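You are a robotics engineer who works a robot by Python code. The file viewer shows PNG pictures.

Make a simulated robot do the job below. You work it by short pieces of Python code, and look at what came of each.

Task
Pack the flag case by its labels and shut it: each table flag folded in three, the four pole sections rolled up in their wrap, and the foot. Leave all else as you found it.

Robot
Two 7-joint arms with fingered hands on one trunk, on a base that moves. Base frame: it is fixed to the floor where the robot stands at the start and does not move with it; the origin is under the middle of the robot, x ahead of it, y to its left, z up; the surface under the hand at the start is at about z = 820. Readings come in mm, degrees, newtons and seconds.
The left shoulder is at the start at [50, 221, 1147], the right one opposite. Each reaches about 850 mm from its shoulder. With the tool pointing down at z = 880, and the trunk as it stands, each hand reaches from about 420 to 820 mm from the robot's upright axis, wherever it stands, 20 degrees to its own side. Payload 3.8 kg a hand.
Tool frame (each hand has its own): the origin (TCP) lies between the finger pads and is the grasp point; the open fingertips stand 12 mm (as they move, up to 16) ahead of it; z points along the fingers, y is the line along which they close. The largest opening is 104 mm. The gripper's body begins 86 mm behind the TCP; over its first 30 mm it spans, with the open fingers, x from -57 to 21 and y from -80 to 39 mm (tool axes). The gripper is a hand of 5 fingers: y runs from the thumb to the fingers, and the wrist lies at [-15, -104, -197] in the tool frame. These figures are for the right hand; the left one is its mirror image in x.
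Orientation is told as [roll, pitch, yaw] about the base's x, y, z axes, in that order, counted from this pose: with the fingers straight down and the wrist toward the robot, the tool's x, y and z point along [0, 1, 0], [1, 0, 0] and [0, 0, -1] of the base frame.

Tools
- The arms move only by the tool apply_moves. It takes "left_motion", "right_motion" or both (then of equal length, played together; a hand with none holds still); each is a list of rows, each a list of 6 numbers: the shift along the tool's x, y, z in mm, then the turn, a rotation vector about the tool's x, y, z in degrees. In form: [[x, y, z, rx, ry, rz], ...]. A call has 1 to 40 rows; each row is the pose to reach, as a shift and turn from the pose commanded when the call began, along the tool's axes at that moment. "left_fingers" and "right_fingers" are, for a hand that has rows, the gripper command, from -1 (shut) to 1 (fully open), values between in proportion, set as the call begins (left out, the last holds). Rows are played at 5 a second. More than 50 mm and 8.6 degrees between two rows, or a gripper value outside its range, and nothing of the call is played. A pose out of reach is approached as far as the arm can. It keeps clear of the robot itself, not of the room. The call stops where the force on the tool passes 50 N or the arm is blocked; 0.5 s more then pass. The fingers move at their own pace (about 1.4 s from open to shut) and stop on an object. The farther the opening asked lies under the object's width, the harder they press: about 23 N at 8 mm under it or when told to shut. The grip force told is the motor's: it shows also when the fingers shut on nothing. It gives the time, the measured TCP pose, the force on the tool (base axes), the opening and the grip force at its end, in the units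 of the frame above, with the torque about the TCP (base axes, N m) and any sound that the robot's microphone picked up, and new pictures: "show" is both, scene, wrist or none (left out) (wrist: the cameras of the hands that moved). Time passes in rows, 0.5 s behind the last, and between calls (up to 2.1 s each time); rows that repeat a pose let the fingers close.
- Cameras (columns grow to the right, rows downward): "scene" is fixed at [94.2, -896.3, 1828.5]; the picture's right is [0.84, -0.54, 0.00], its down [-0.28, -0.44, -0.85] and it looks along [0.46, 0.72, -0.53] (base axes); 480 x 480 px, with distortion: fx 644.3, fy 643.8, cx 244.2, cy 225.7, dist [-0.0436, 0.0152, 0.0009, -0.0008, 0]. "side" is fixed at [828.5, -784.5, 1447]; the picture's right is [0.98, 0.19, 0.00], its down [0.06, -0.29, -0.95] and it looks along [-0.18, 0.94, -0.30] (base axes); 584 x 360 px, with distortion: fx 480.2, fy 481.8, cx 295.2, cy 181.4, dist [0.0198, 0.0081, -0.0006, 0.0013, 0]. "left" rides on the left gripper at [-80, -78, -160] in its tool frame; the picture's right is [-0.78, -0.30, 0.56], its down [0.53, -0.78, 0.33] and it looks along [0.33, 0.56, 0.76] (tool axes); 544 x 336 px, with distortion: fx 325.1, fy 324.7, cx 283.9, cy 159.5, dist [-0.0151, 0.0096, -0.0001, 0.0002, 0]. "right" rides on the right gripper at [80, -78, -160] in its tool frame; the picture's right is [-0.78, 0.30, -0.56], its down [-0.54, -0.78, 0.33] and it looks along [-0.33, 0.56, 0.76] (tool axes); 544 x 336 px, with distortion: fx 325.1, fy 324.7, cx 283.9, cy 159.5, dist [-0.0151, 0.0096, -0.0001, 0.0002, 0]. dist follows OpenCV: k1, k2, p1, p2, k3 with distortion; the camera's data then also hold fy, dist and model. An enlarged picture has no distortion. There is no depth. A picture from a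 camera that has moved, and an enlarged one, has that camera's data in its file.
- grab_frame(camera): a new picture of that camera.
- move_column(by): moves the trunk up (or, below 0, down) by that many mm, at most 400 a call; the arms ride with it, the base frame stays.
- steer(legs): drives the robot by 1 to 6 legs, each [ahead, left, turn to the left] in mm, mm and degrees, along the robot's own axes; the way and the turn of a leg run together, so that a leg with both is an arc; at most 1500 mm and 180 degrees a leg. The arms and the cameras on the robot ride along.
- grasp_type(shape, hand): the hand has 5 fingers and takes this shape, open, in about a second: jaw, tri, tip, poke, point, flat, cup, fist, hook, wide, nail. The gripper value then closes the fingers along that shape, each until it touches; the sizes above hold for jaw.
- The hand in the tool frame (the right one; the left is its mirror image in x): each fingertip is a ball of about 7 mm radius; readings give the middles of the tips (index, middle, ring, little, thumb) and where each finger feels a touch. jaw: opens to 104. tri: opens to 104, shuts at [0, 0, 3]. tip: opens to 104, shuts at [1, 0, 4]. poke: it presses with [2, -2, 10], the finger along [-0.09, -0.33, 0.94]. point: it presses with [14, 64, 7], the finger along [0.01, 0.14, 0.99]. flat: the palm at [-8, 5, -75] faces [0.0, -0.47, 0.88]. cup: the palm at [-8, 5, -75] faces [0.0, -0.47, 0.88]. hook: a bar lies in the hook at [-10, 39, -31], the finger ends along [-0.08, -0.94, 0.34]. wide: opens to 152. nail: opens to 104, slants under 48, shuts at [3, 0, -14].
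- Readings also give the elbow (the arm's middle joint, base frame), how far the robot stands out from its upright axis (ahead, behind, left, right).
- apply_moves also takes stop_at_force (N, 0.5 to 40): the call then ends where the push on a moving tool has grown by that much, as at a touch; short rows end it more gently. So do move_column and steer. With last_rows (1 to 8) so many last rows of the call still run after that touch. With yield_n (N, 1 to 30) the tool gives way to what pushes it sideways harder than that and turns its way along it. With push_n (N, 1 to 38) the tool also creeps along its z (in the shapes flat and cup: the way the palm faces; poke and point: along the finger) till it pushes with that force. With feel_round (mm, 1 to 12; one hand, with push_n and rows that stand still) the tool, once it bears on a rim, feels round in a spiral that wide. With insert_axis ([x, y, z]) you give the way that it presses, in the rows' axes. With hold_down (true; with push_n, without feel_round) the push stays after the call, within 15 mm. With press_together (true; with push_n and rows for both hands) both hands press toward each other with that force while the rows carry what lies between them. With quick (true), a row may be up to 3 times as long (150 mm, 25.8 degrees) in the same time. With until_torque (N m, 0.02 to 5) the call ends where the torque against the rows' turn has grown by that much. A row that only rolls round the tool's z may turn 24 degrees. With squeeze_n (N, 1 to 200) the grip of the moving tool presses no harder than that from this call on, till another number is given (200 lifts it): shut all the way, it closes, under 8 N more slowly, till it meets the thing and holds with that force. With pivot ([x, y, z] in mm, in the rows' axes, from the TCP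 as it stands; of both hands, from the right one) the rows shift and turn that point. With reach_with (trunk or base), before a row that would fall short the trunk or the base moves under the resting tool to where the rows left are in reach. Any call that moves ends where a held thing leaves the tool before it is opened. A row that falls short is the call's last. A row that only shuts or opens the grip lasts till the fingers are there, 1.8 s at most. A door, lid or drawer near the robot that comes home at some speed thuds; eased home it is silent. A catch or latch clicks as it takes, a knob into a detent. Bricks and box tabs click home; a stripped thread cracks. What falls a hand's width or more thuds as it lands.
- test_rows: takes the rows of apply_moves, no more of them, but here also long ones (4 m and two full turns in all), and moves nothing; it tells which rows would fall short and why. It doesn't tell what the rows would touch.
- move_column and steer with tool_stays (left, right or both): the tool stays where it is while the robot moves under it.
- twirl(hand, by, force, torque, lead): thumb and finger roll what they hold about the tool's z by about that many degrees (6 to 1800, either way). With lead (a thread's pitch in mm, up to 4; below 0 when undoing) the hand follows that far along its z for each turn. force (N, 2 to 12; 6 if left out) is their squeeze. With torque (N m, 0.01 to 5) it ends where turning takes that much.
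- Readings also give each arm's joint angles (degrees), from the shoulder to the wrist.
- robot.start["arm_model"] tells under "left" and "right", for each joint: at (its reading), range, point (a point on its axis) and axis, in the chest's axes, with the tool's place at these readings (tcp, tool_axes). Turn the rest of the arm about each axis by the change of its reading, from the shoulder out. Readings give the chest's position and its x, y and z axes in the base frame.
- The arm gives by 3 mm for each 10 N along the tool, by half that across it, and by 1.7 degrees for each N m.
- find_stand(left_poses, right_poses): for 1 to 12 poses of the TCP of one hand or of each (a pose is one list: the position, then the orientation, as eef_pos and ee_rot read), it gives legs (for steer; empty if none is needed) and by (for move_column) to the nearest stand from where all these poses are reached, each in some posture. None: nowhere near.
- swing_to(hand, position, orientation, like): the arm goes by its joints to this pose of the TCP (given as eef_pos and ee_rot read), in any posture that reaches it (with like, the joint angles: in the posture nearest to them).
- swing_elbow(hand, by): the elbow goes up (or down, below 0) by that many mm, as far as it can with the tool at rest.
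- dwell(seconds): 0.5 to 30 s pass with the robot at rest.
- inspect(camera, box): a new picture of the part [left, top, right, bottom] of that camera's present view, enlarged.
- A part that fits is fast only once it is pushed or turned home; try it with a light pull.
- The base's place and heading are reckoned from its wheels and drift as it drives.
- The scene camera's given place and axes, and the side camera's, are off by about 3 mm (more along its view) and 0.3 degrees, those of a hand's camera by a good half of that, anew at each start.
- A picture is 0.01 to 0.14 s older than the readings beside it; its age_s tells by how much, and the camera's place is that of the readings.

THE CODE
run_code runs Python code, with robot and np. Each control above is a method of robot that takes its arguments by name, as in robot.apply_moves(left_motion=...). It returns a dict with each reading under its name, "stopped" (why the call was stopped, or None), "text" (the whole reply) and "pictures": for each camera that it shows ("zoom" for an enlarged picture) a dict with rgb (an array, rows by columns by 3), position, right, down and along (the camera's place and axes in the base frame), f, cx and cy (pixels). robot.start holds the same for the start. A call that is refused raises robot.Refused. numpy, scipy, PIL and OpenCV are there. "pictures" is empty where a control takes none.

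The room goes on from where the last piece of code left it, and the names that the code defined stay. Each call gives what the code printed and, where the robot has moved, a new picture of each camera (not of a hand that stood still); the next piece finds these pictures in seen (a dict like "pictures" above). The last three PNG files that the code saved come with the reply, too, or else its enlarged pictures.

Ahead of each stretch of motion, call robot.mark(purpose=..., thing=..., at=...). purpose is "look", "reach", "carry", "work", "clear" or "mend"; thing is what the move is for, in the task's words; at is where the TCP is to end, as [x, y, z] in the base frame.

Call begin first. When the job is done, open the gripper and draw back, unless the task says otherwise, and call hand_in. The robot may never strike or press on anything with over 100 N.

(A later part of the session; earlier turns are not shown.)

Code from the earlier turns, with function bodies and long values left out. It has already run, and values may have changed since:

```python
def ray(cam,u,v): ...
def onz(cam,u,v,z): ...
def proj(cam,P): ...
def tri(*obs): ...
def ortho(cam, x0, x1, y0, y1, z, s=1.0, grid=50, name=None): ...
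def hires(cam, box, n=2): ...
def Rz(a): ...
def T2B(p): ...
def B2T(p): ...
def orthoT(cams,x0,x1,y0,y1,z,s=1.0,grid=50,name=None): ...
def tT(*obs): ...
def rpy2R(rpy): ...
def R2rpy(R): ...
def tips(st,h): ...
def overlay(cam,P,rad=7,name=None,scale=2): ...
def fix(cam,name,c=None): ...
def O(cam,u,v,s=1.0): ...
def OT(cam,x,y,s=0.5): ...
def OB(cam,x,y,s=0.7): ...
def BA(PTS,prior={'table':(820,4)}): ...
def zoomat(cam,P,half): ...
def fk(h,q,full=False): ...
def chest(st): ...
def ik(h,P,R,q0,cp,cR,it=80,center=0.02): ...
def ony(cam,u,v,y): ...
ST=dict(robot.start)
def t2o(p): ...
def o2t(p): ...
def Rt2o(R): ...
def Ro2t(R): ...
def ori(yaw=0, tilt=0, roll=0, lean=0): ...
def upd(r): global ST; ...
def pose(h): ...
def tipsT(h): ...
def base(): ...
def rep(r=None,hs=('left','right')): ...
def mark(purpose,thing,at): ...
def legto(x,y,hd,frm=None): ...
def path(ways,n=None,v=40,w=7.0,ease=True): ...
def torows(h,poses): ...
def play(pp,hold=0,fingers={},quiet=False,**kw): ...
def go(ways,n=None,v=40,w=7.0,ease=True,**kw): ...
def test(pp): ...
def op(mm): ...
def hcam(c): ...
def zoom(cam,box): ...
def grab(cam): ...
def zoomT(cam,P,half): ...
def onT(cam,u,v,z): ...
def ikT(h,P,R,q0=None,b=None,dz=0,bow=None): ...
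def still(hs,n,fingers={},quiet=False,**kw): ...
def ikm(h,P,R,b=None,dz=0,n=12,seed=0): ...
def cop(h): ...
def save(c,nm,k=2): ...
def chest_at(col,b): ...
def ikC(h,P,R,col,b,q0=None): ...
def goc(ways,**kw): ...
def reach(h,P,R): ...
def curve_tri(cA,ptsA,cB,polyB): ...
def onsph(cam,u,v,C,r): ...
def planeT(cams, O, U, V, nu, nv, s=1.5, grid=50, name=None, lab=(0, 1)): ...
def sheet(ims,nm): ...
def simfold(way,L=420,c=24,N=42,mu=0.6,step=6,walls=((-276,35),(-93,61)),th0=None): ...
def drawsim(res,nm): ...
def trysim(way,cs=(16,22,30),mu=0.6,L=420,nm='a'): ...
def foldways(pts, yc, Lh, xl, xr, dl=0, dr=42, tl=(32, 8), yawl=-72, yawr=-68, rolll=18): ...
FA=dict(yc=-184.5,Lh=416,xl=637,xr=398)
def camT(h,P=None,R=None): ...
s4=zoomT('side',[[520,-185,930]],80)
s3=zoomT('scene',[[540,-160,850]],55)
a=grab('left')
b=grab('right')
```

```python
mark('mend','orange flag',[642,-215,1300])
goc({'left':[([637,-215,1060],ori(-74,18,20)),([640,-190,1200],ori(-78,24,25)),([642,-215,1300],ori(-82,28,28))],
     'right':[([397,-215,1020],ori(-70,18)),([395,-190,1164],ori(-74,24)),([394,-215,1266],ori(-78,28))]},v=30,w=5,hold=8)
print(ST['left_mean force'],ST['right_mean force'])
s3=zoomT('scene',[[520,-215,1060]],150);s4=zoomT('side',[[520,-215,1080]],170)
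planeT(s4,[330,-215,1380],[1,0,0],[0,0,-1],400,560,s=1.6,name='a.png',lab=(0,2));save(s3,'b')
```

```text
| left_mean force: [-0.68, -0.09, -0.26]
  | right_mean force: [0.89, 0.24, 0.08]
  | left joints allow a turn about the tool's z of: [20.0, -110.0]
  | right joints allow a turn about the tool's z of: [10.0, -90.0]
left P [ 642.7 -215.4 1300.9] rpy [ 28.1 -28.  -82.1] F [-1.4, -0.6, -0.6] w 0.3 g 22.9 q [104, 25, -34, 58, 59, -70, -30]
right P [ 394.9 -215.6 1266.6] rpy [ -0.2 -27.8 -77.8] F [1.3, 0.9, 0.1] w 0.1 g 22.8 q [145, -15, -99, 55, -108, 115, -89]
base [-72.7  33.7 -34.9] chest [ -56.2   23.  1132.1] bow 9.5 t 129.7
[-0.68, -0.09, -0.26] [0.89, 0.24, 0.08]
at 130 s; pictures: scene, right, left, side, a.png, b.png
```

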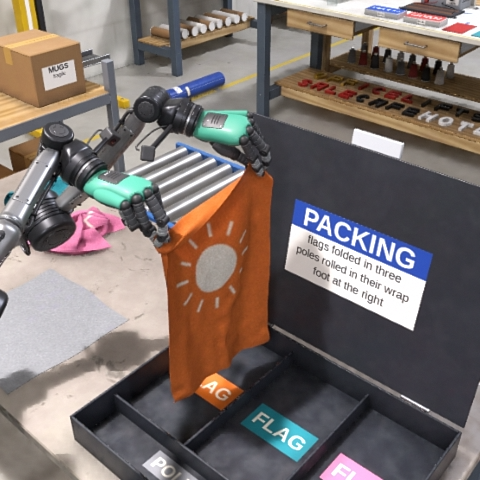

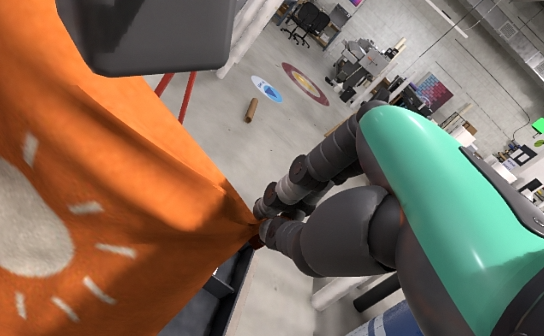

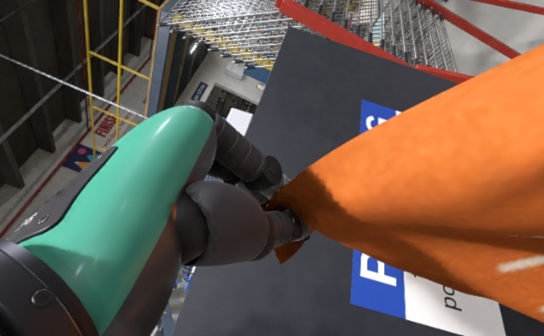

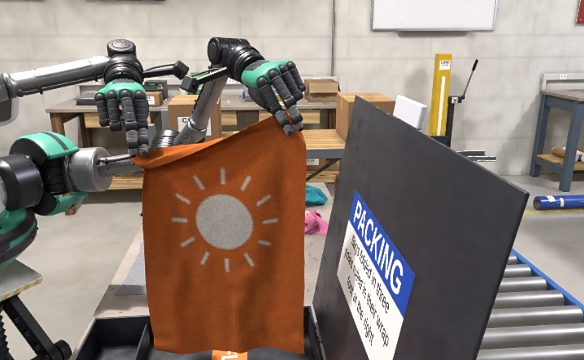

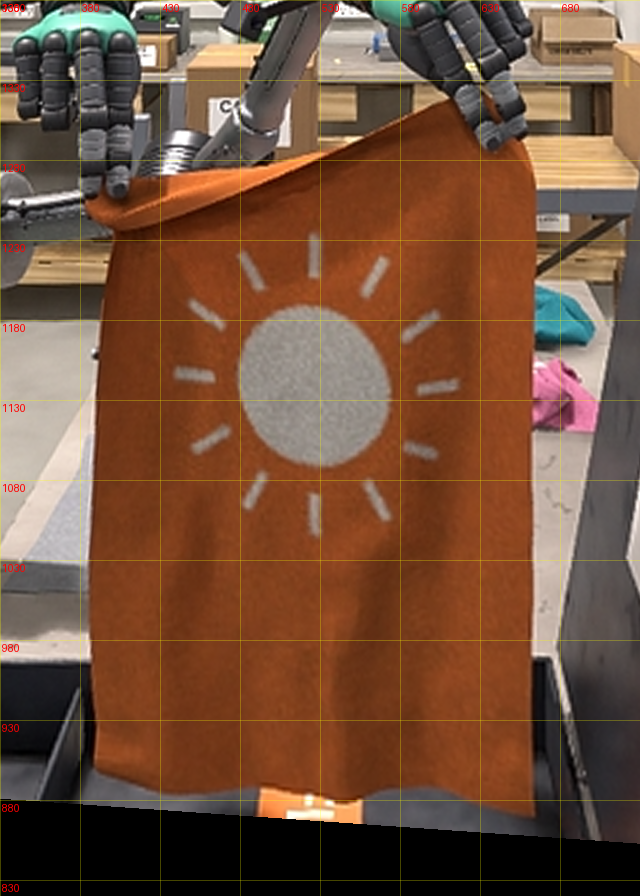

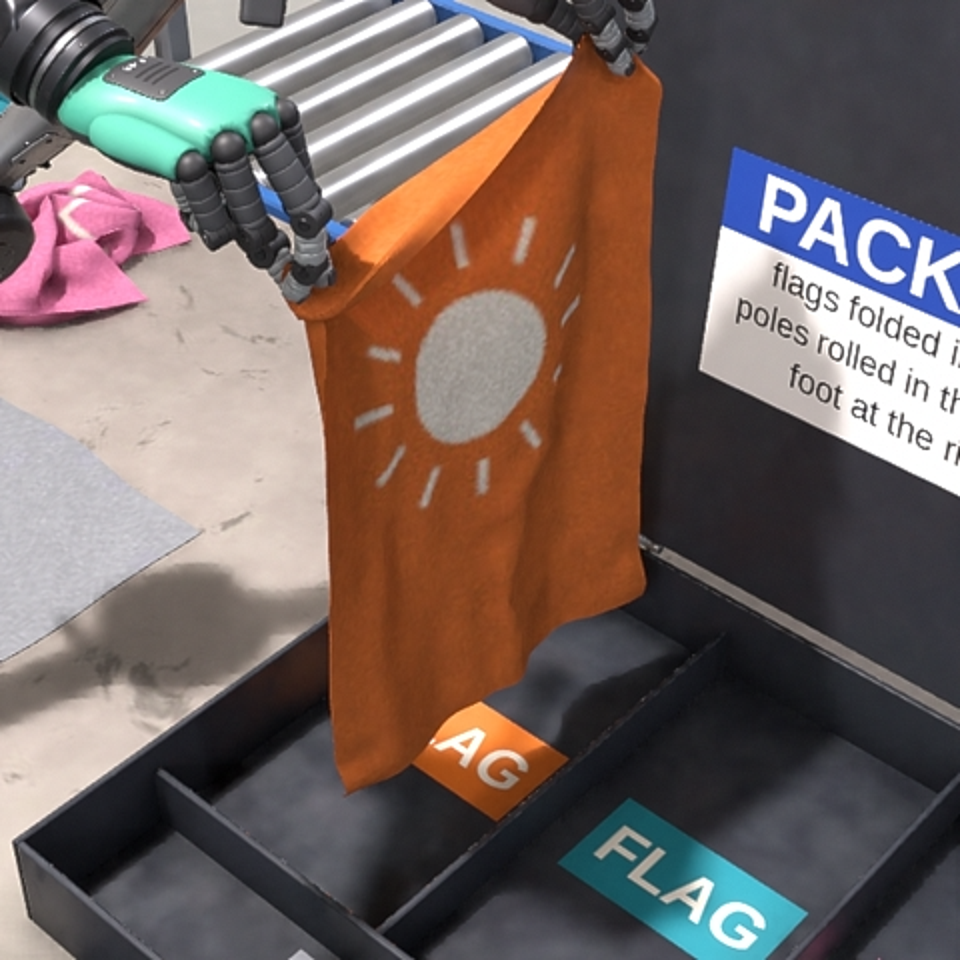

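```python
print('cams',np.linalg.norm(camT('left')-camT('right')))
FA=dict(yc=-184.5,Lh=420,xl=639,xr=390,dr=35,tl=(28,8),yawl=-81,yawr=-74,rolll=27)
mark('work','orange flag',[639,-120,1128])
goc(foldways([(-245,455,0),(-265,429,0),(-258,420,0),(-229,413,0),(-197,396,0),(-171,368,0),(-128,318,0),(-120,300,0)],**FA),v=13,hold=2)
print('cams',np.linalg.norm(camT('left')-camT('right')))
s3=zoomT('scene',[[520,-185,880]],100);save(s3,'b')
```

```text
cams 73.83808074400741
  | left_mean force: [-1.45, -0.21, -0.31]
  | right_mean force: [0.73, 0.67, 0.38]
  | left joints allow a turn about the tool's z of: [80.0, -130.0]
  | right joints allow a turn about the tool's z of: [0.0, -110.0]
left P [ 638.5 -119.4 1129. ] rpy [ 27.  -21.1 -80.8] F [-1.3, 0.4, -0.4] w 0.3 g 23.0 q [73, 48, -28, 90, 65, -66, -26]
right P [ 389.9 -120.5 1092.9] rpy [ -0.1 -21.4 -74.1] F [1.5, 0.7, 0.5] w 0.1 g 22.7 q [132, -21, -99, 71, -104, 115, -63]
base [-72.7  33.7 -34.9] chest [ -56.5   22.1 1132.2] bow 9.4 t 135.1
cams 77.92849863335638
at 135 s; pictures: scene, right, left, side, b.png
```

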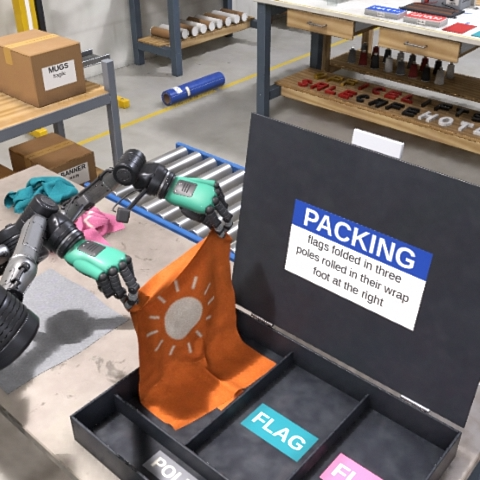

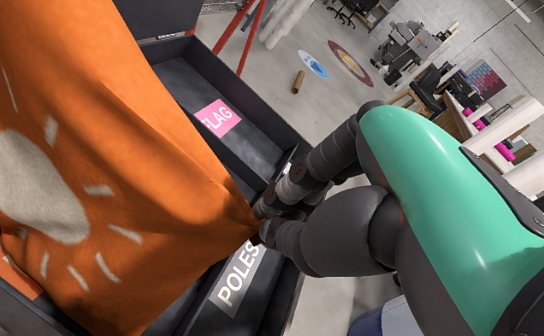

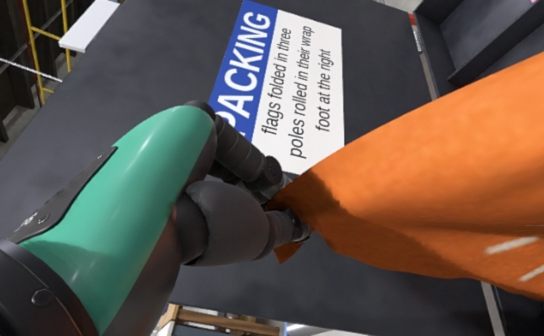

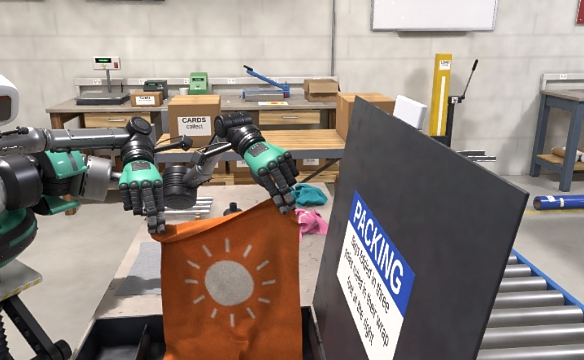

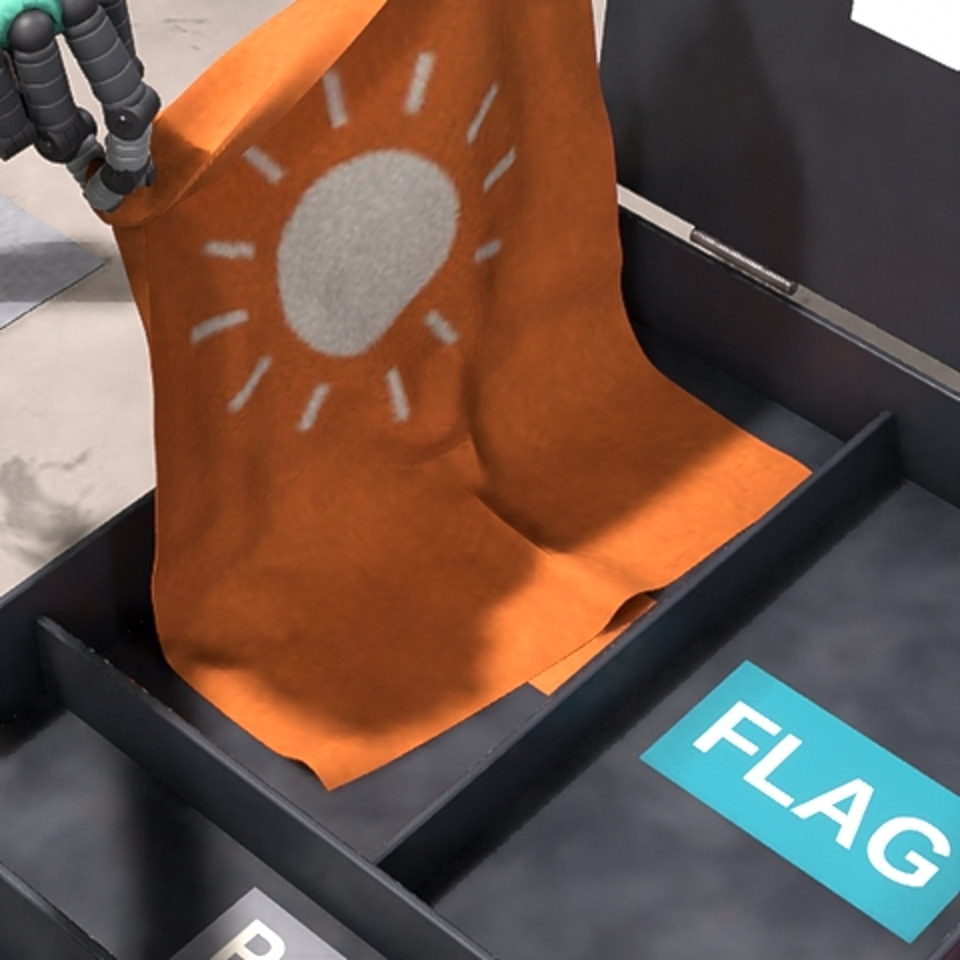

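```python
print([onT(s3,u/2,v/2,829).round() for u,v in[(330,790),(530,682),(660,590),(812,474)]])
def skew(W,sk):
    for h,sg in(('left',.4),('right',-.6)):
        W[h]=[(np.array(p)+[0,sg*s,0],R) for (p,R),s in zip(W[h],sk)]
    return W
FA.update(dr=38,xl=637,xr=388.5)
mark('mend','orange flag',[637,-120,1128])
goc(skew(foldways([(-170,375,0),(-225,425,0),(-258,432,0)],**FA),[0,12,24]),v=22,hold=4,quiet=True)
s3=zoomT('scene',[[520,-220,860]],90);save(s3,'a')
s4=zoomT('side',[[520,-215,1080]],170)
goc(skew(foldways([(-259,421,0),(-231,412,0),(-199,394,0),(-173,367,0),(-128,317,0),(-120,299,0)],**FA),[24,22,14,6,0,0]),v=13,hold=2)
s3=zoomT('scene',[[520,-185,880]],100);save(s3,'b')
```

```text
[array([ 388., -223.,  829.]), array([ 483., -245.,  829.]), array([ 559., -252.,  829.]), array([ 658., -257.,  829.])]
  | left_mean force: [-0.54, -0.54, -0.01]
  | right_mean force: [0.67, 0.35, -0.07]
  | left joints allow a turn about the tool's z of: [80.0, -120.0]
  | right joints allow a turn about the tool's z of: [0.0, -110.0]
left P [ 636.4 -118.8 1127.6] rpy [ 26.9 -21.5 -80.9] F [-0.5, 0.0, 0.0] w 0.3 g 23.0 q [73, 48, -27, 91, 65, -67, -26]
right P [ 389.1 -121.4 1089.7] rpy [ -0.1 -21.5 -73.8] F [-0.1, 0.7, 0.9] w 0.1 g 23.2 q [132, -20, -99, 72, -104, 115, -62]
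base [-72.7  33.7 -34.9] chest [ -57.3   22.8 1132.2] bow 9.5 t 143.9
at 144 s; pictures: scene, right, side, a.png, b.png
```

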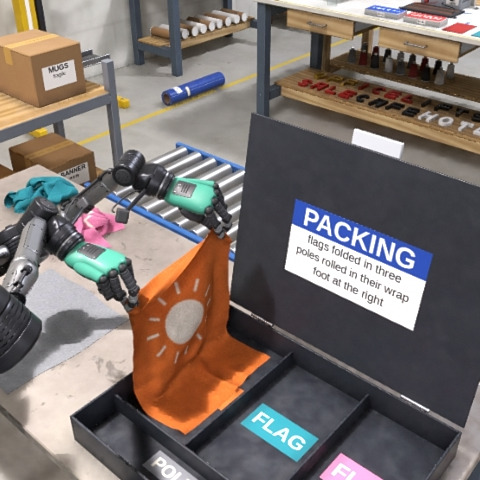

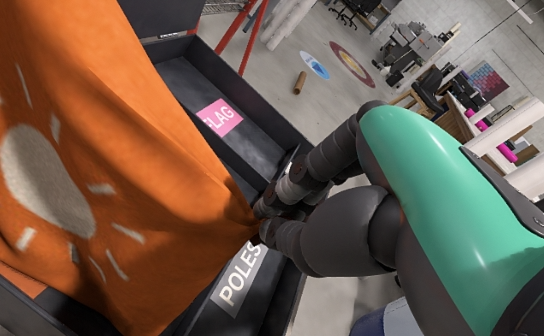

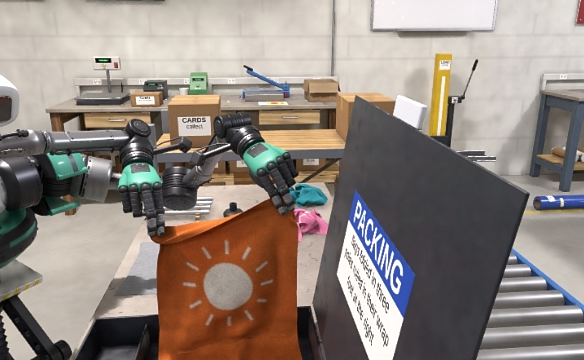

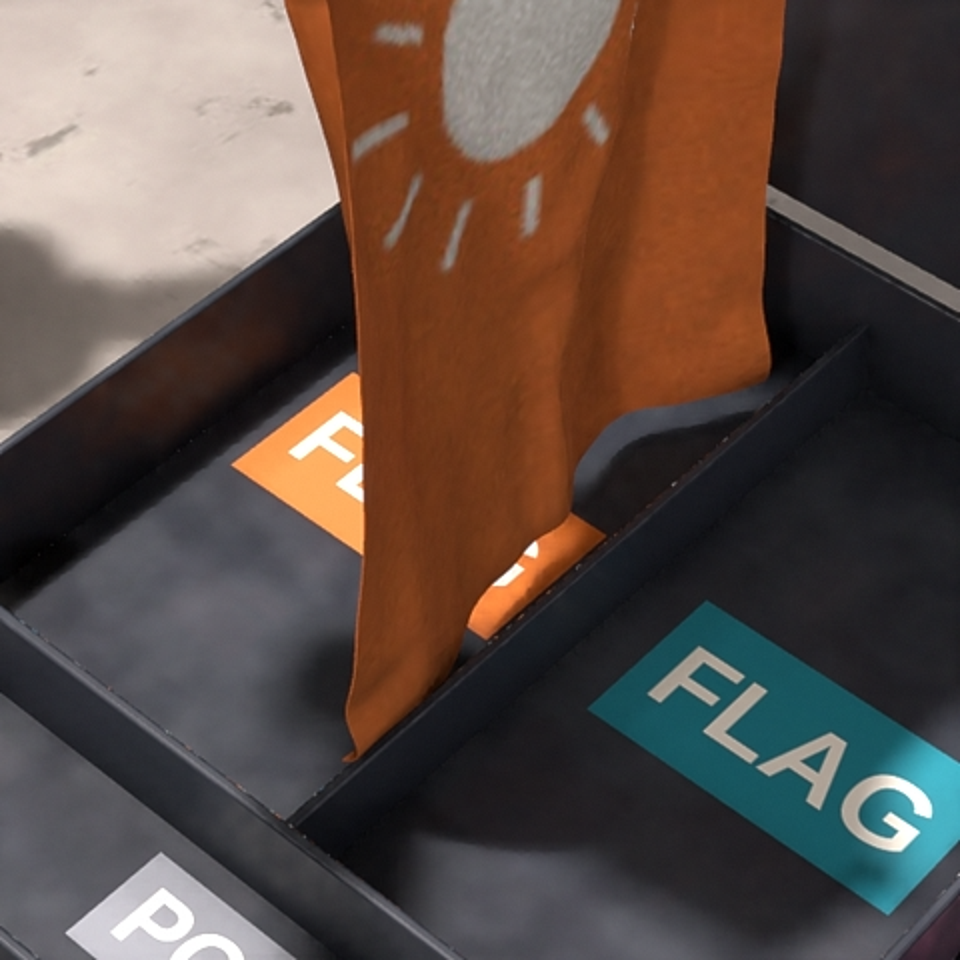

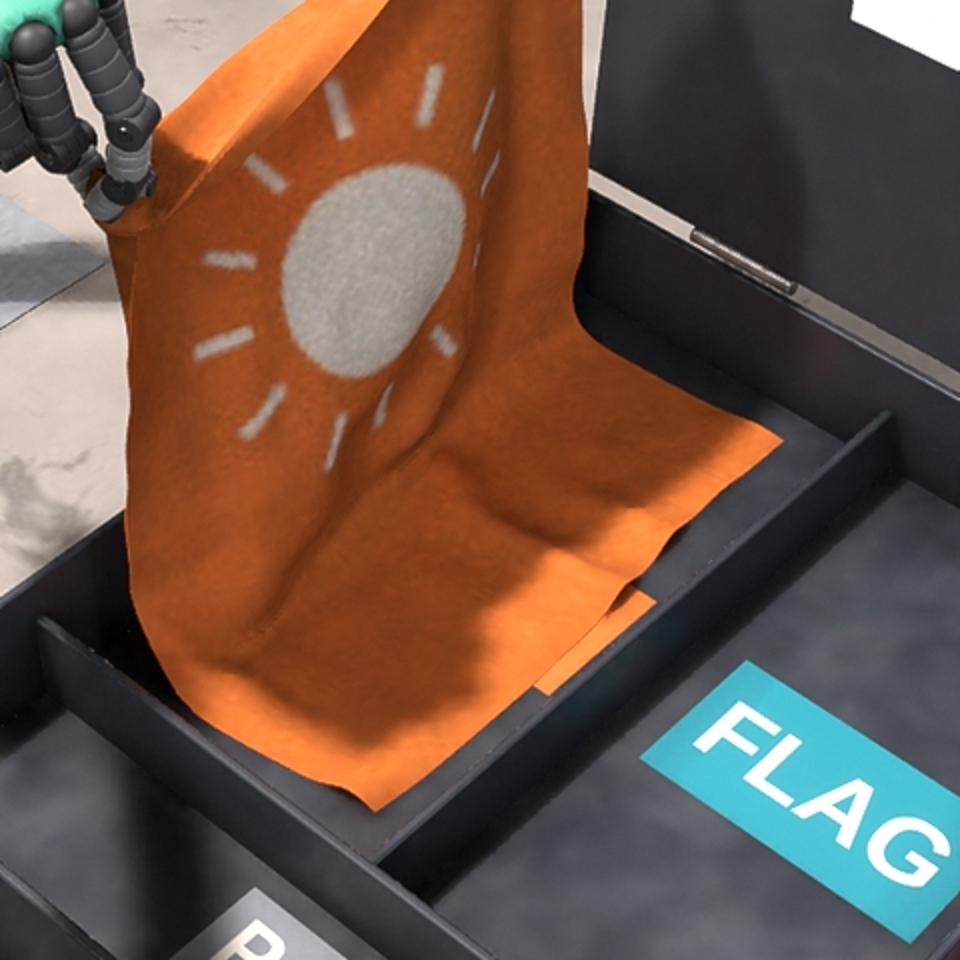

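```python
print([onT(s3,u/2,v/2,829).round() for u,v in[(376,812),(530,690),(783,441)]])
mark('work','orange flag',[637,-238,968])
goc(foldways([(-122,285,0),(-134,262,0),(-178,217,0),(-223,171,0),(-239,141,0)],**FA),v=15,hold=2)
s3=zoomT('scene',[[520,-185,880]],100);save(s3,'b')
```

```text
[array([ 393., -245.,  829.]), array([ 480., -248.,  829.]), array([ 666., -234.,  829.])]
  | left_mean force: [-0.79, -0.9, -0.78]
  | right_mean force: [0.87, 0.13, 0.37]
  | left joints allow a turn about the tool's z of: [60.0, -100.0]
  | right joints allow a turn about the tool's z of: [70.0, -100.0]
left P [ 634.2 -239.7  967.7] rpy [ 27.  -12.3 -81.1] F [-0.7, -1.5, 0.0] w 0.3 g 23.2 q [70, 30, -42, 75, 48, -56, -24]
right P [ 388.2 -237.1  929.7] rpy [  0.  -12.2 -74.2] F [1.2, 0.0, 0.7] w 0.1 g 23.2 q [110, 0, -105, 86, -120, 104, -57]
base [-72.7  33.7 -34.9] chest [ -57.1   23.5 1135.6] bow 9.3 t 147.8
at 148 s; pictures: scene, right, left, side, b.png
```

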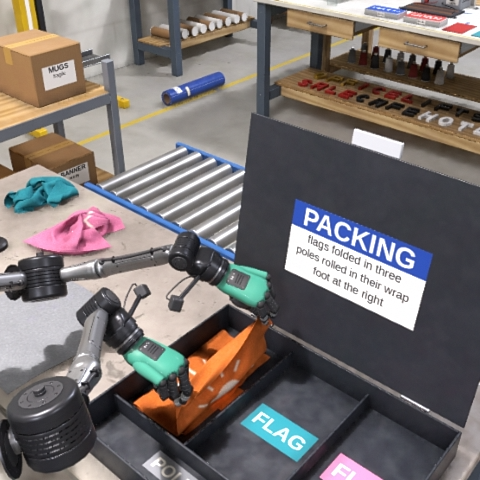

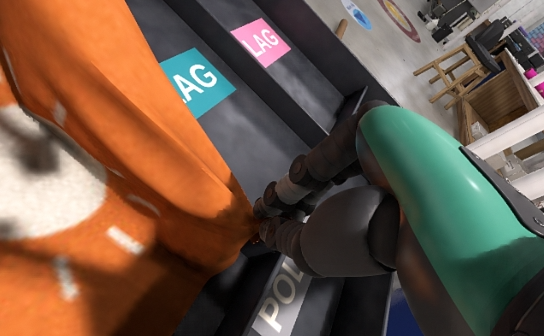

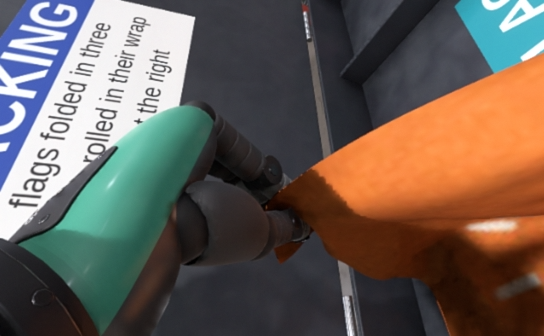

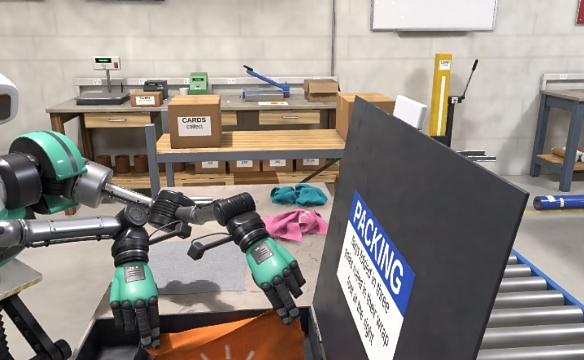

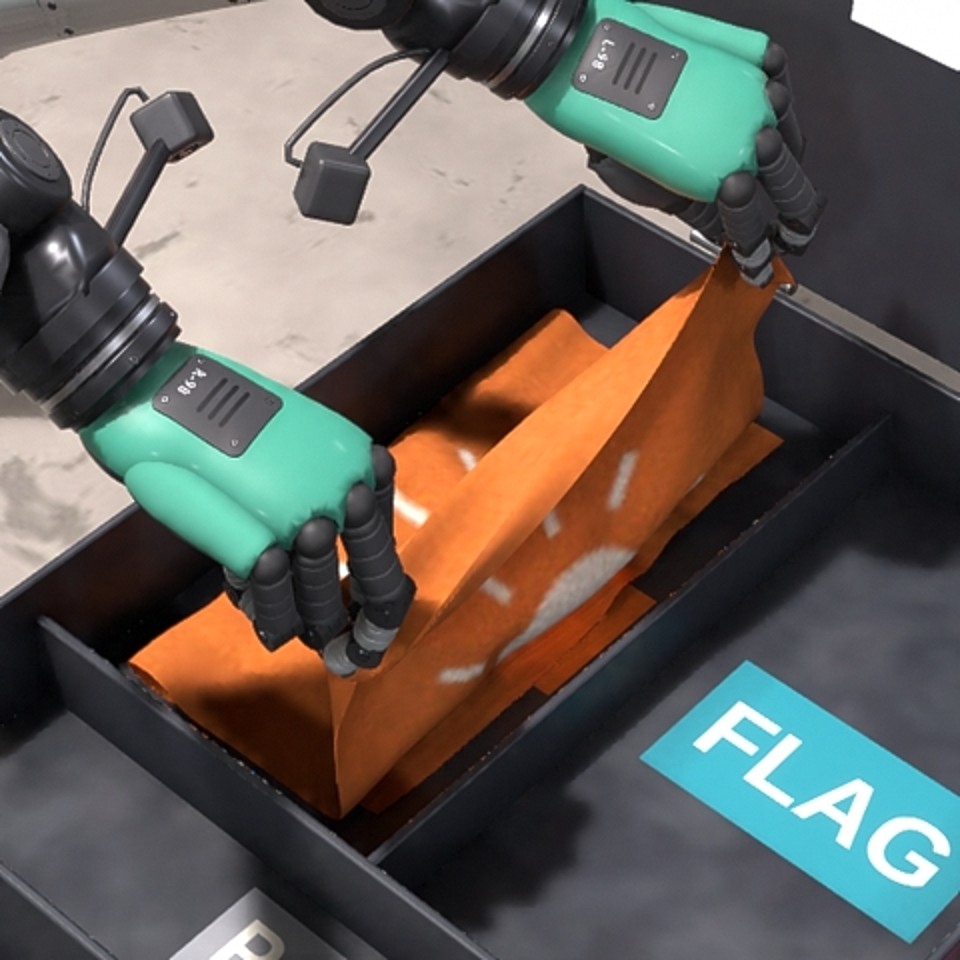

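```python
print([onT(s3,u/2,v/2,838).round() for u,v in[(128,664),(560,310),(340,818)]])
mark('work','orange flag',[635,-132,884])
goc({'left':[([636,-229,946],ori(-81,10,27)),([636,-186,918],ori(-81,8,27)),([635,-150,897],ori(-81,6,27)),([634,-130,884],ori(-81,5,27))],
     'right':[([388,-233,908],ori(-74,10)),([388,-205,886],ori(-74,8)),([388,-176,870],ori(-74,6)),([388,-160,861],ori(-74,5))]},v=12,hold=2)
s3=zoomT('scene',[[520,-185,880]],100);save(s3,'b')
```

```text
[array([ 373., -116.,  838.]), array([ 658., -101.,  838.]), array([ 376., -242.,  838.])]
  | left_mean force: [-0.71, -0.39, -0.82]
  | right_mean force: [0.86, 0.47, 0.57]
  | left joints allow a turn about the tool's z of: [90.0, -110.0]
  | right joints allow a turn about the tool's z of: [40.0, -110.0]
left P [ 636.1 -130.8  884.2] rpy [ 26.9  -5.1 -81. ] F [0.0, -1.1, 0.2] w 0.3 g 22.6 q [57, 46, -40, 87, 53, -55, -28]
right P [ 388.3 -160.6  860.4] rpy [  0.2  -5.  -73.9] F [0.6, 0.4, 0.5] w 0.1 g 23.3 q [94, -7, -98, 80, -128, 107, -56]
base [-72.7  33.6 -34.9] chest [ -57.1   23.5 1131.9] bow 9.4 t 151.1
at 151 s; pictures: scene, right, left, side, b.png
```

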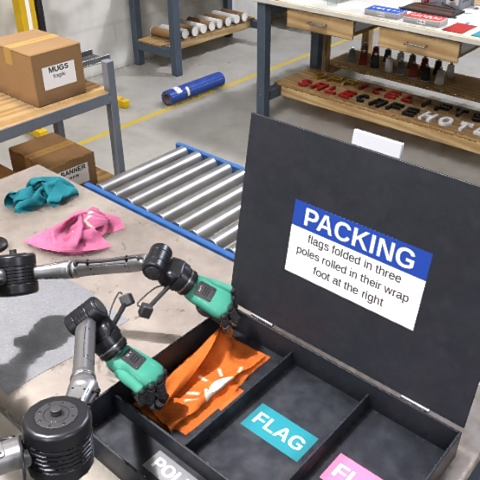

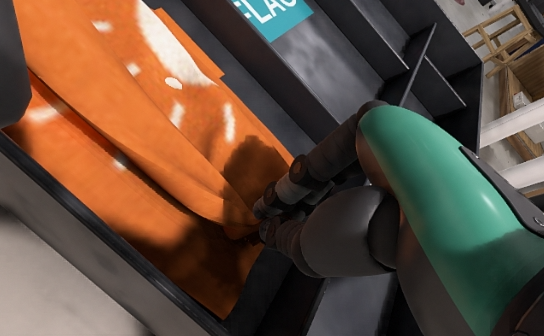

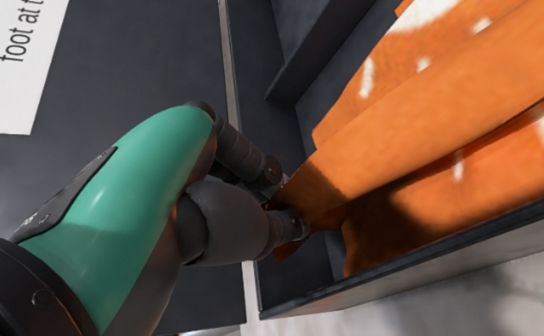

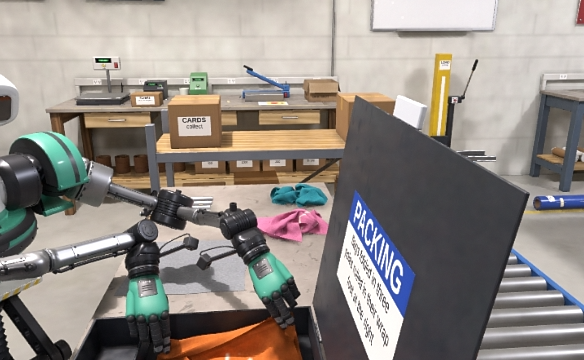

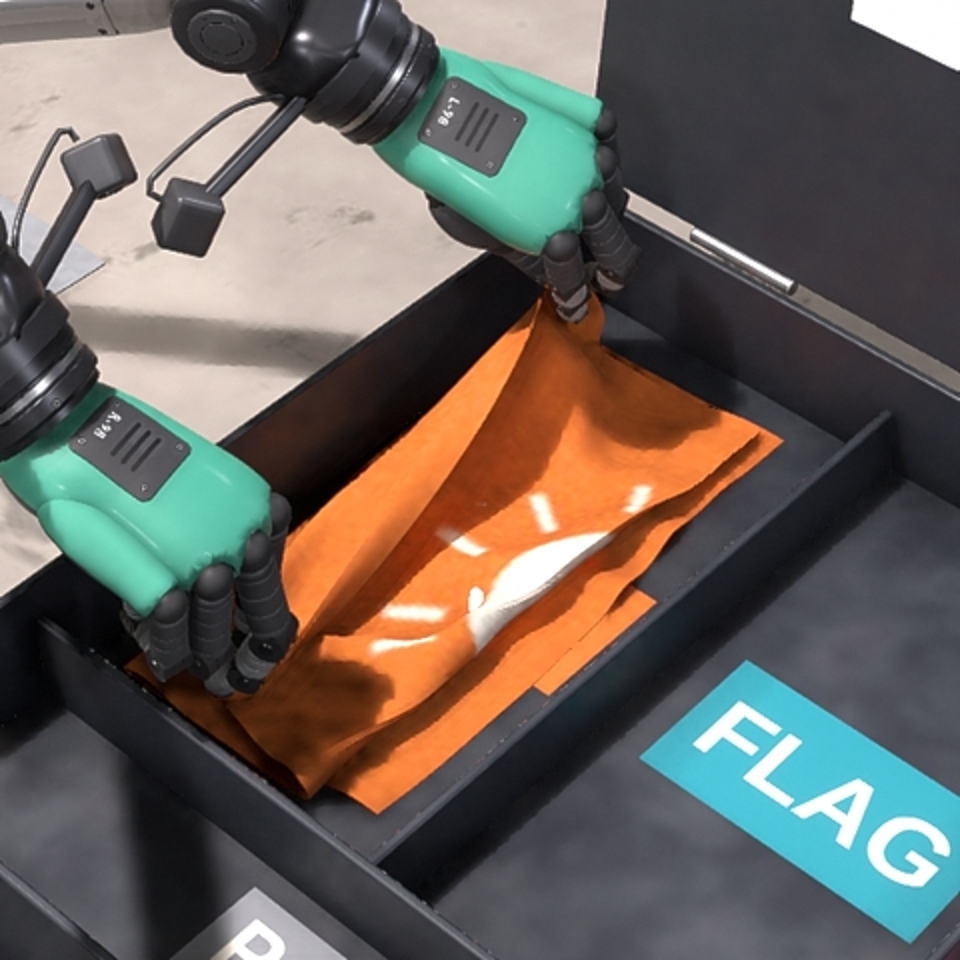

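```python
mark('clear','orange flag',[636,-131,884])
still(['left','right'],3,fingers={'left':op(26),'right':op(26)})
s3=zoomT('scene',[[520,-175,860]],85);save(s3,'b')
a=grab('right');save(a,'c');a=grab('left');save(a,'a')
```

```text
| left_mean force: [-0.28, -0.06, -0.26]
  | right_mean force: [0.4, 0.01, -0.27]
  | left joints allow a turn about the tool's z of: [90.0, -110.0]
  | right joints allow a turn about the tool's z of: [40.0, -110.0]
left P [ 636.4 -130.8  884.1] rpy [ 26.9  -5.1 -81.1] F [-0.6, 0.0, 0.5] w 25.5 g 0.0 q [57, 46, -40, 87, 53, -55, -28]
right P [ 388.3 -160.6  860.3] rpy [  0.2  -4.9 -73.9] F [-0.5, -0.1, -0.2] w 27.5 g 0.1 q [94, -7, -98, 80, -128, 107, -56]
base [-72.7  33.7 -34.9] chest [ -57.    23.5 1131.9] bow 9.4 t 152.7
at 153 s; pictures: scene, right, left, side, b.png, c.png, a.png
```

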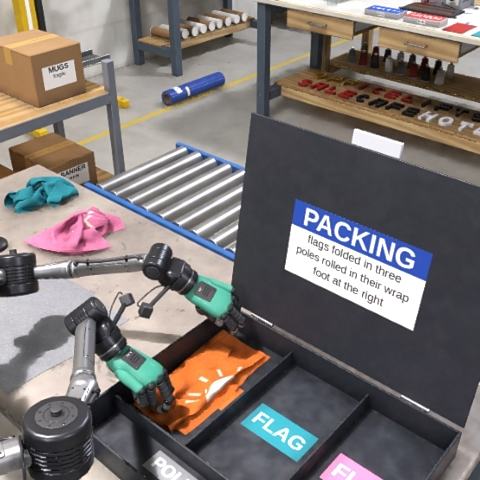

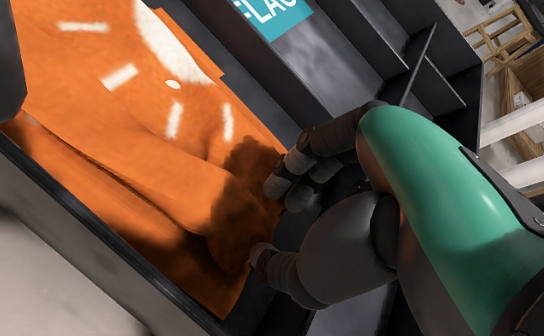

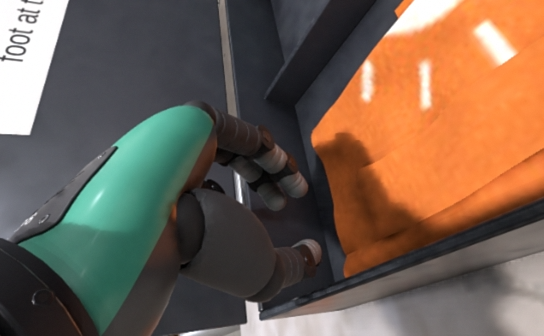

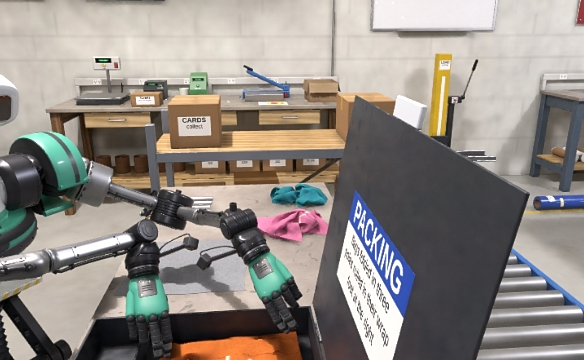

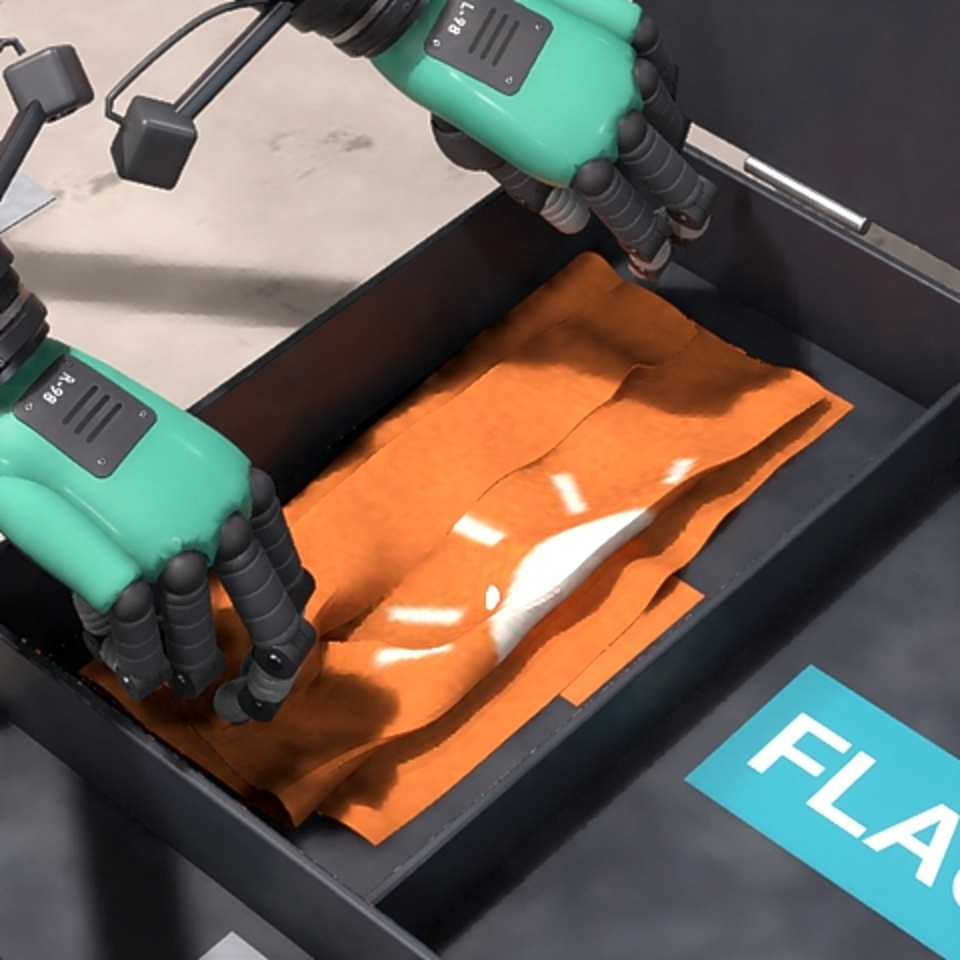

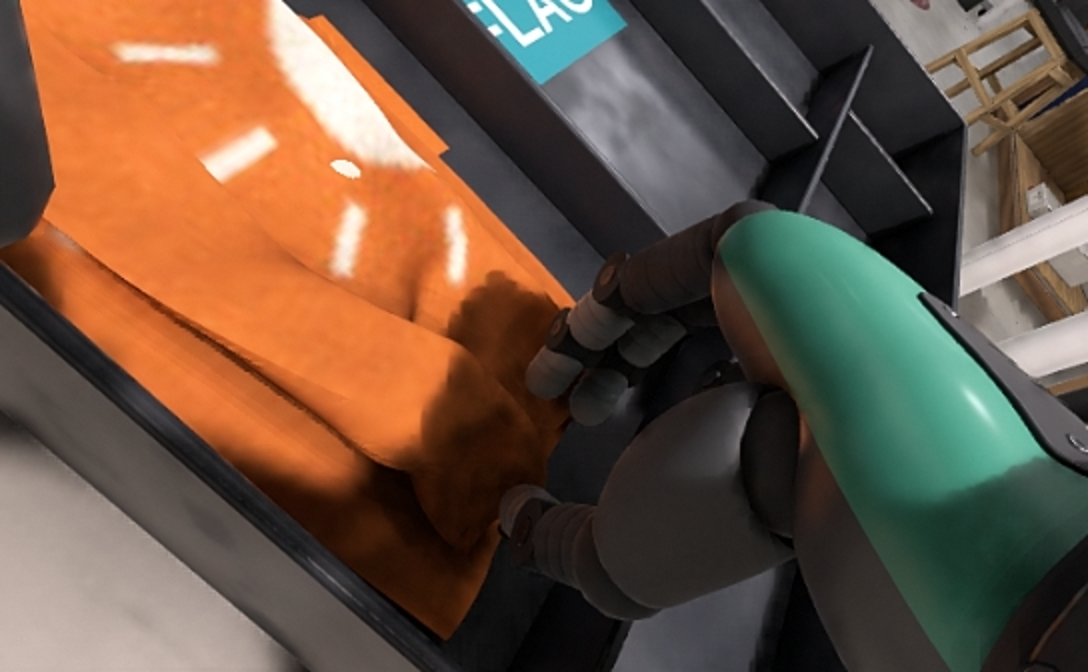

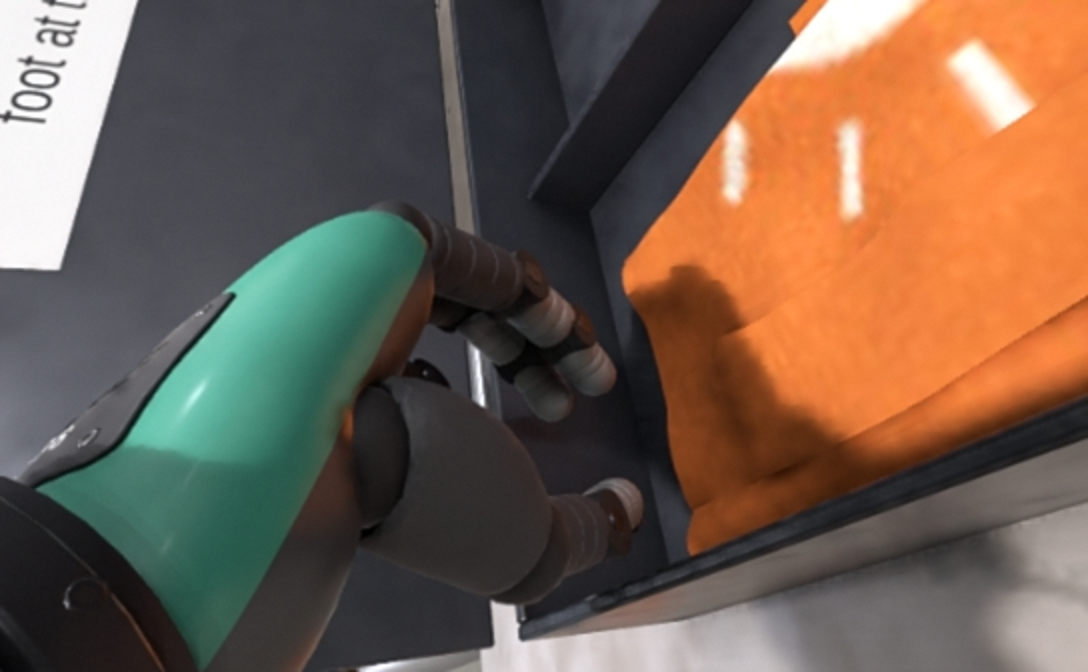

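```python
hs=zoomT('scene',[[440,-170,845]],40);save(hs,'a')
hr=zoom('right',[90,100,310,300]);save(hr,'b')
hl=zoom('left',[290,30,544,290]);save(hl,'c')
```

```text
at 153 s; pictures: a.png, b.png, c.png
```

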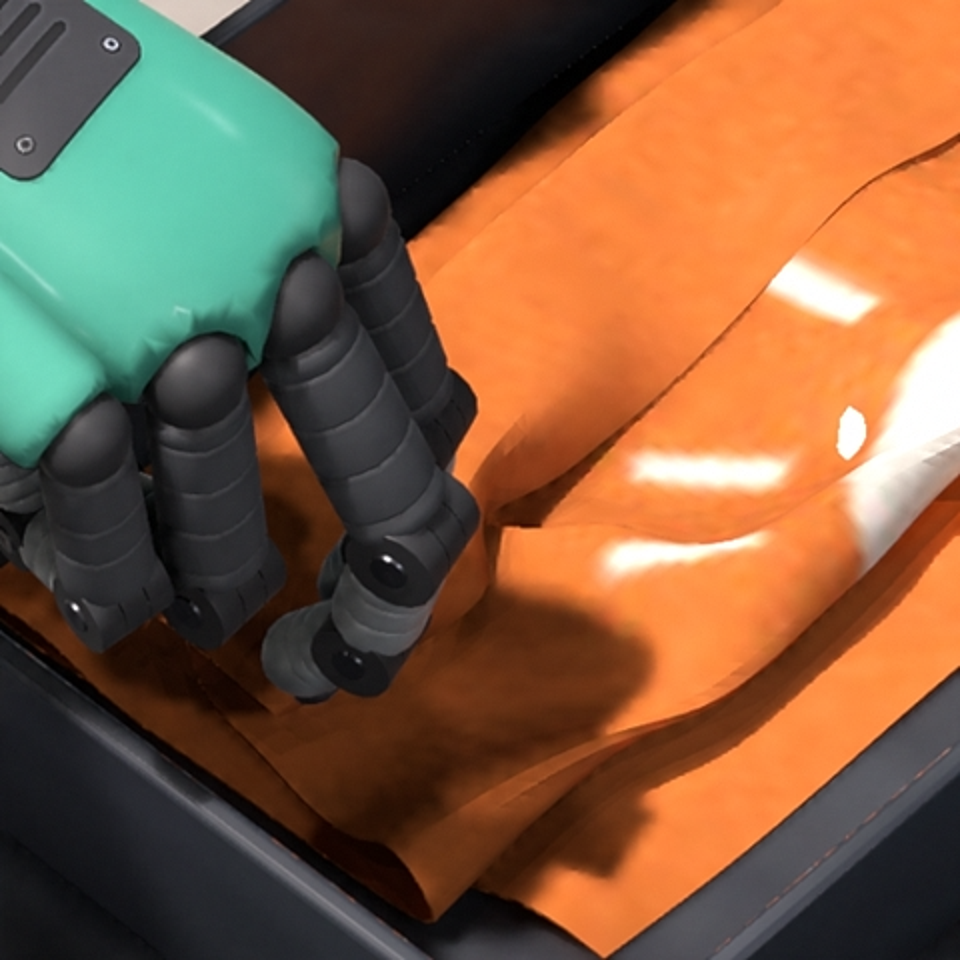

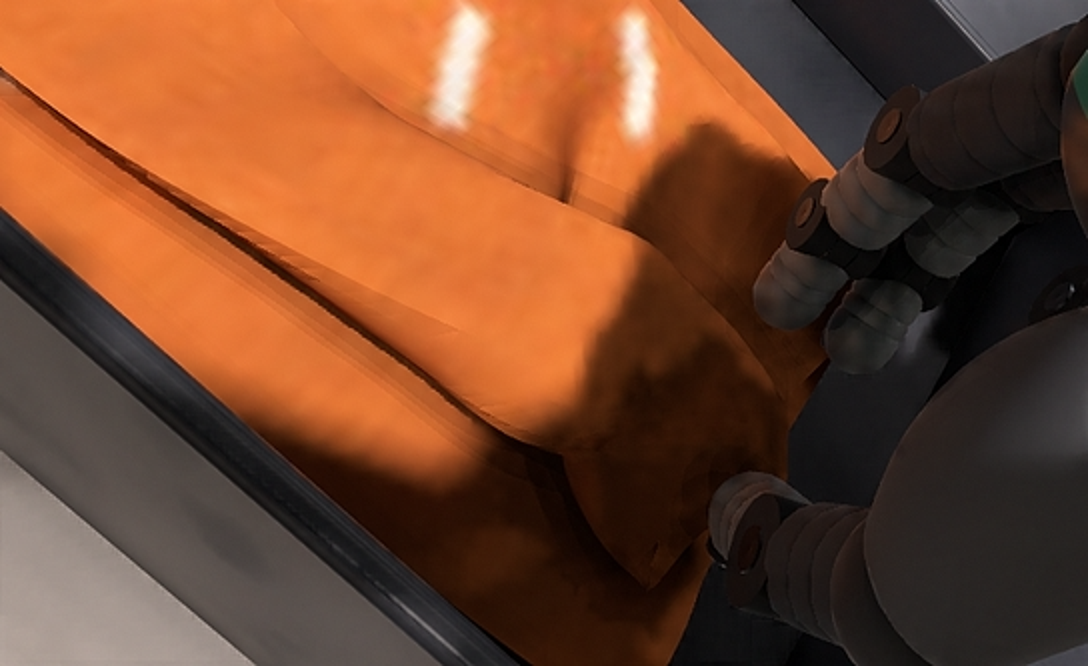

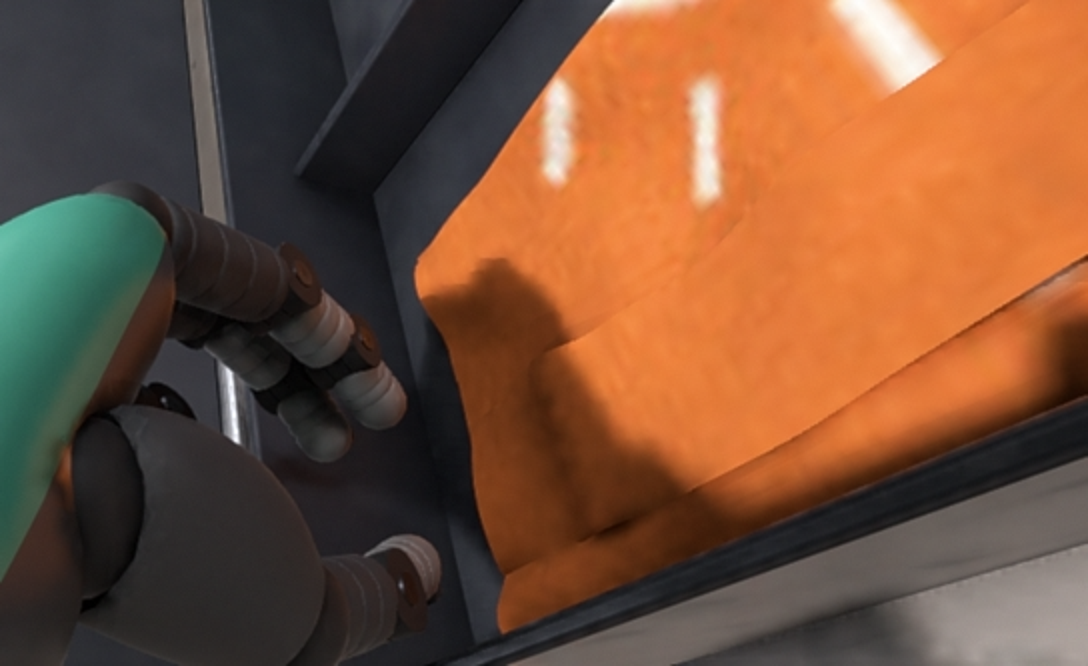

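```python
hd=zoom('side',[140,325,320,360]);save(hd,'a')
gs=zoomT('scene',[[520,-175,850]],80);gl=grab('left');gr=grab('right')
sheet([orthoT(c,350,700,-280,-80,837,s=2.2,grid=25) for c in(gs,gl,gr)],'b')
hs2=zoomT('scene',[[600,-160,840]],40);save(hs2,'c')
```

```text
at 153 s; pictures: a.png, b.png, c.png
```

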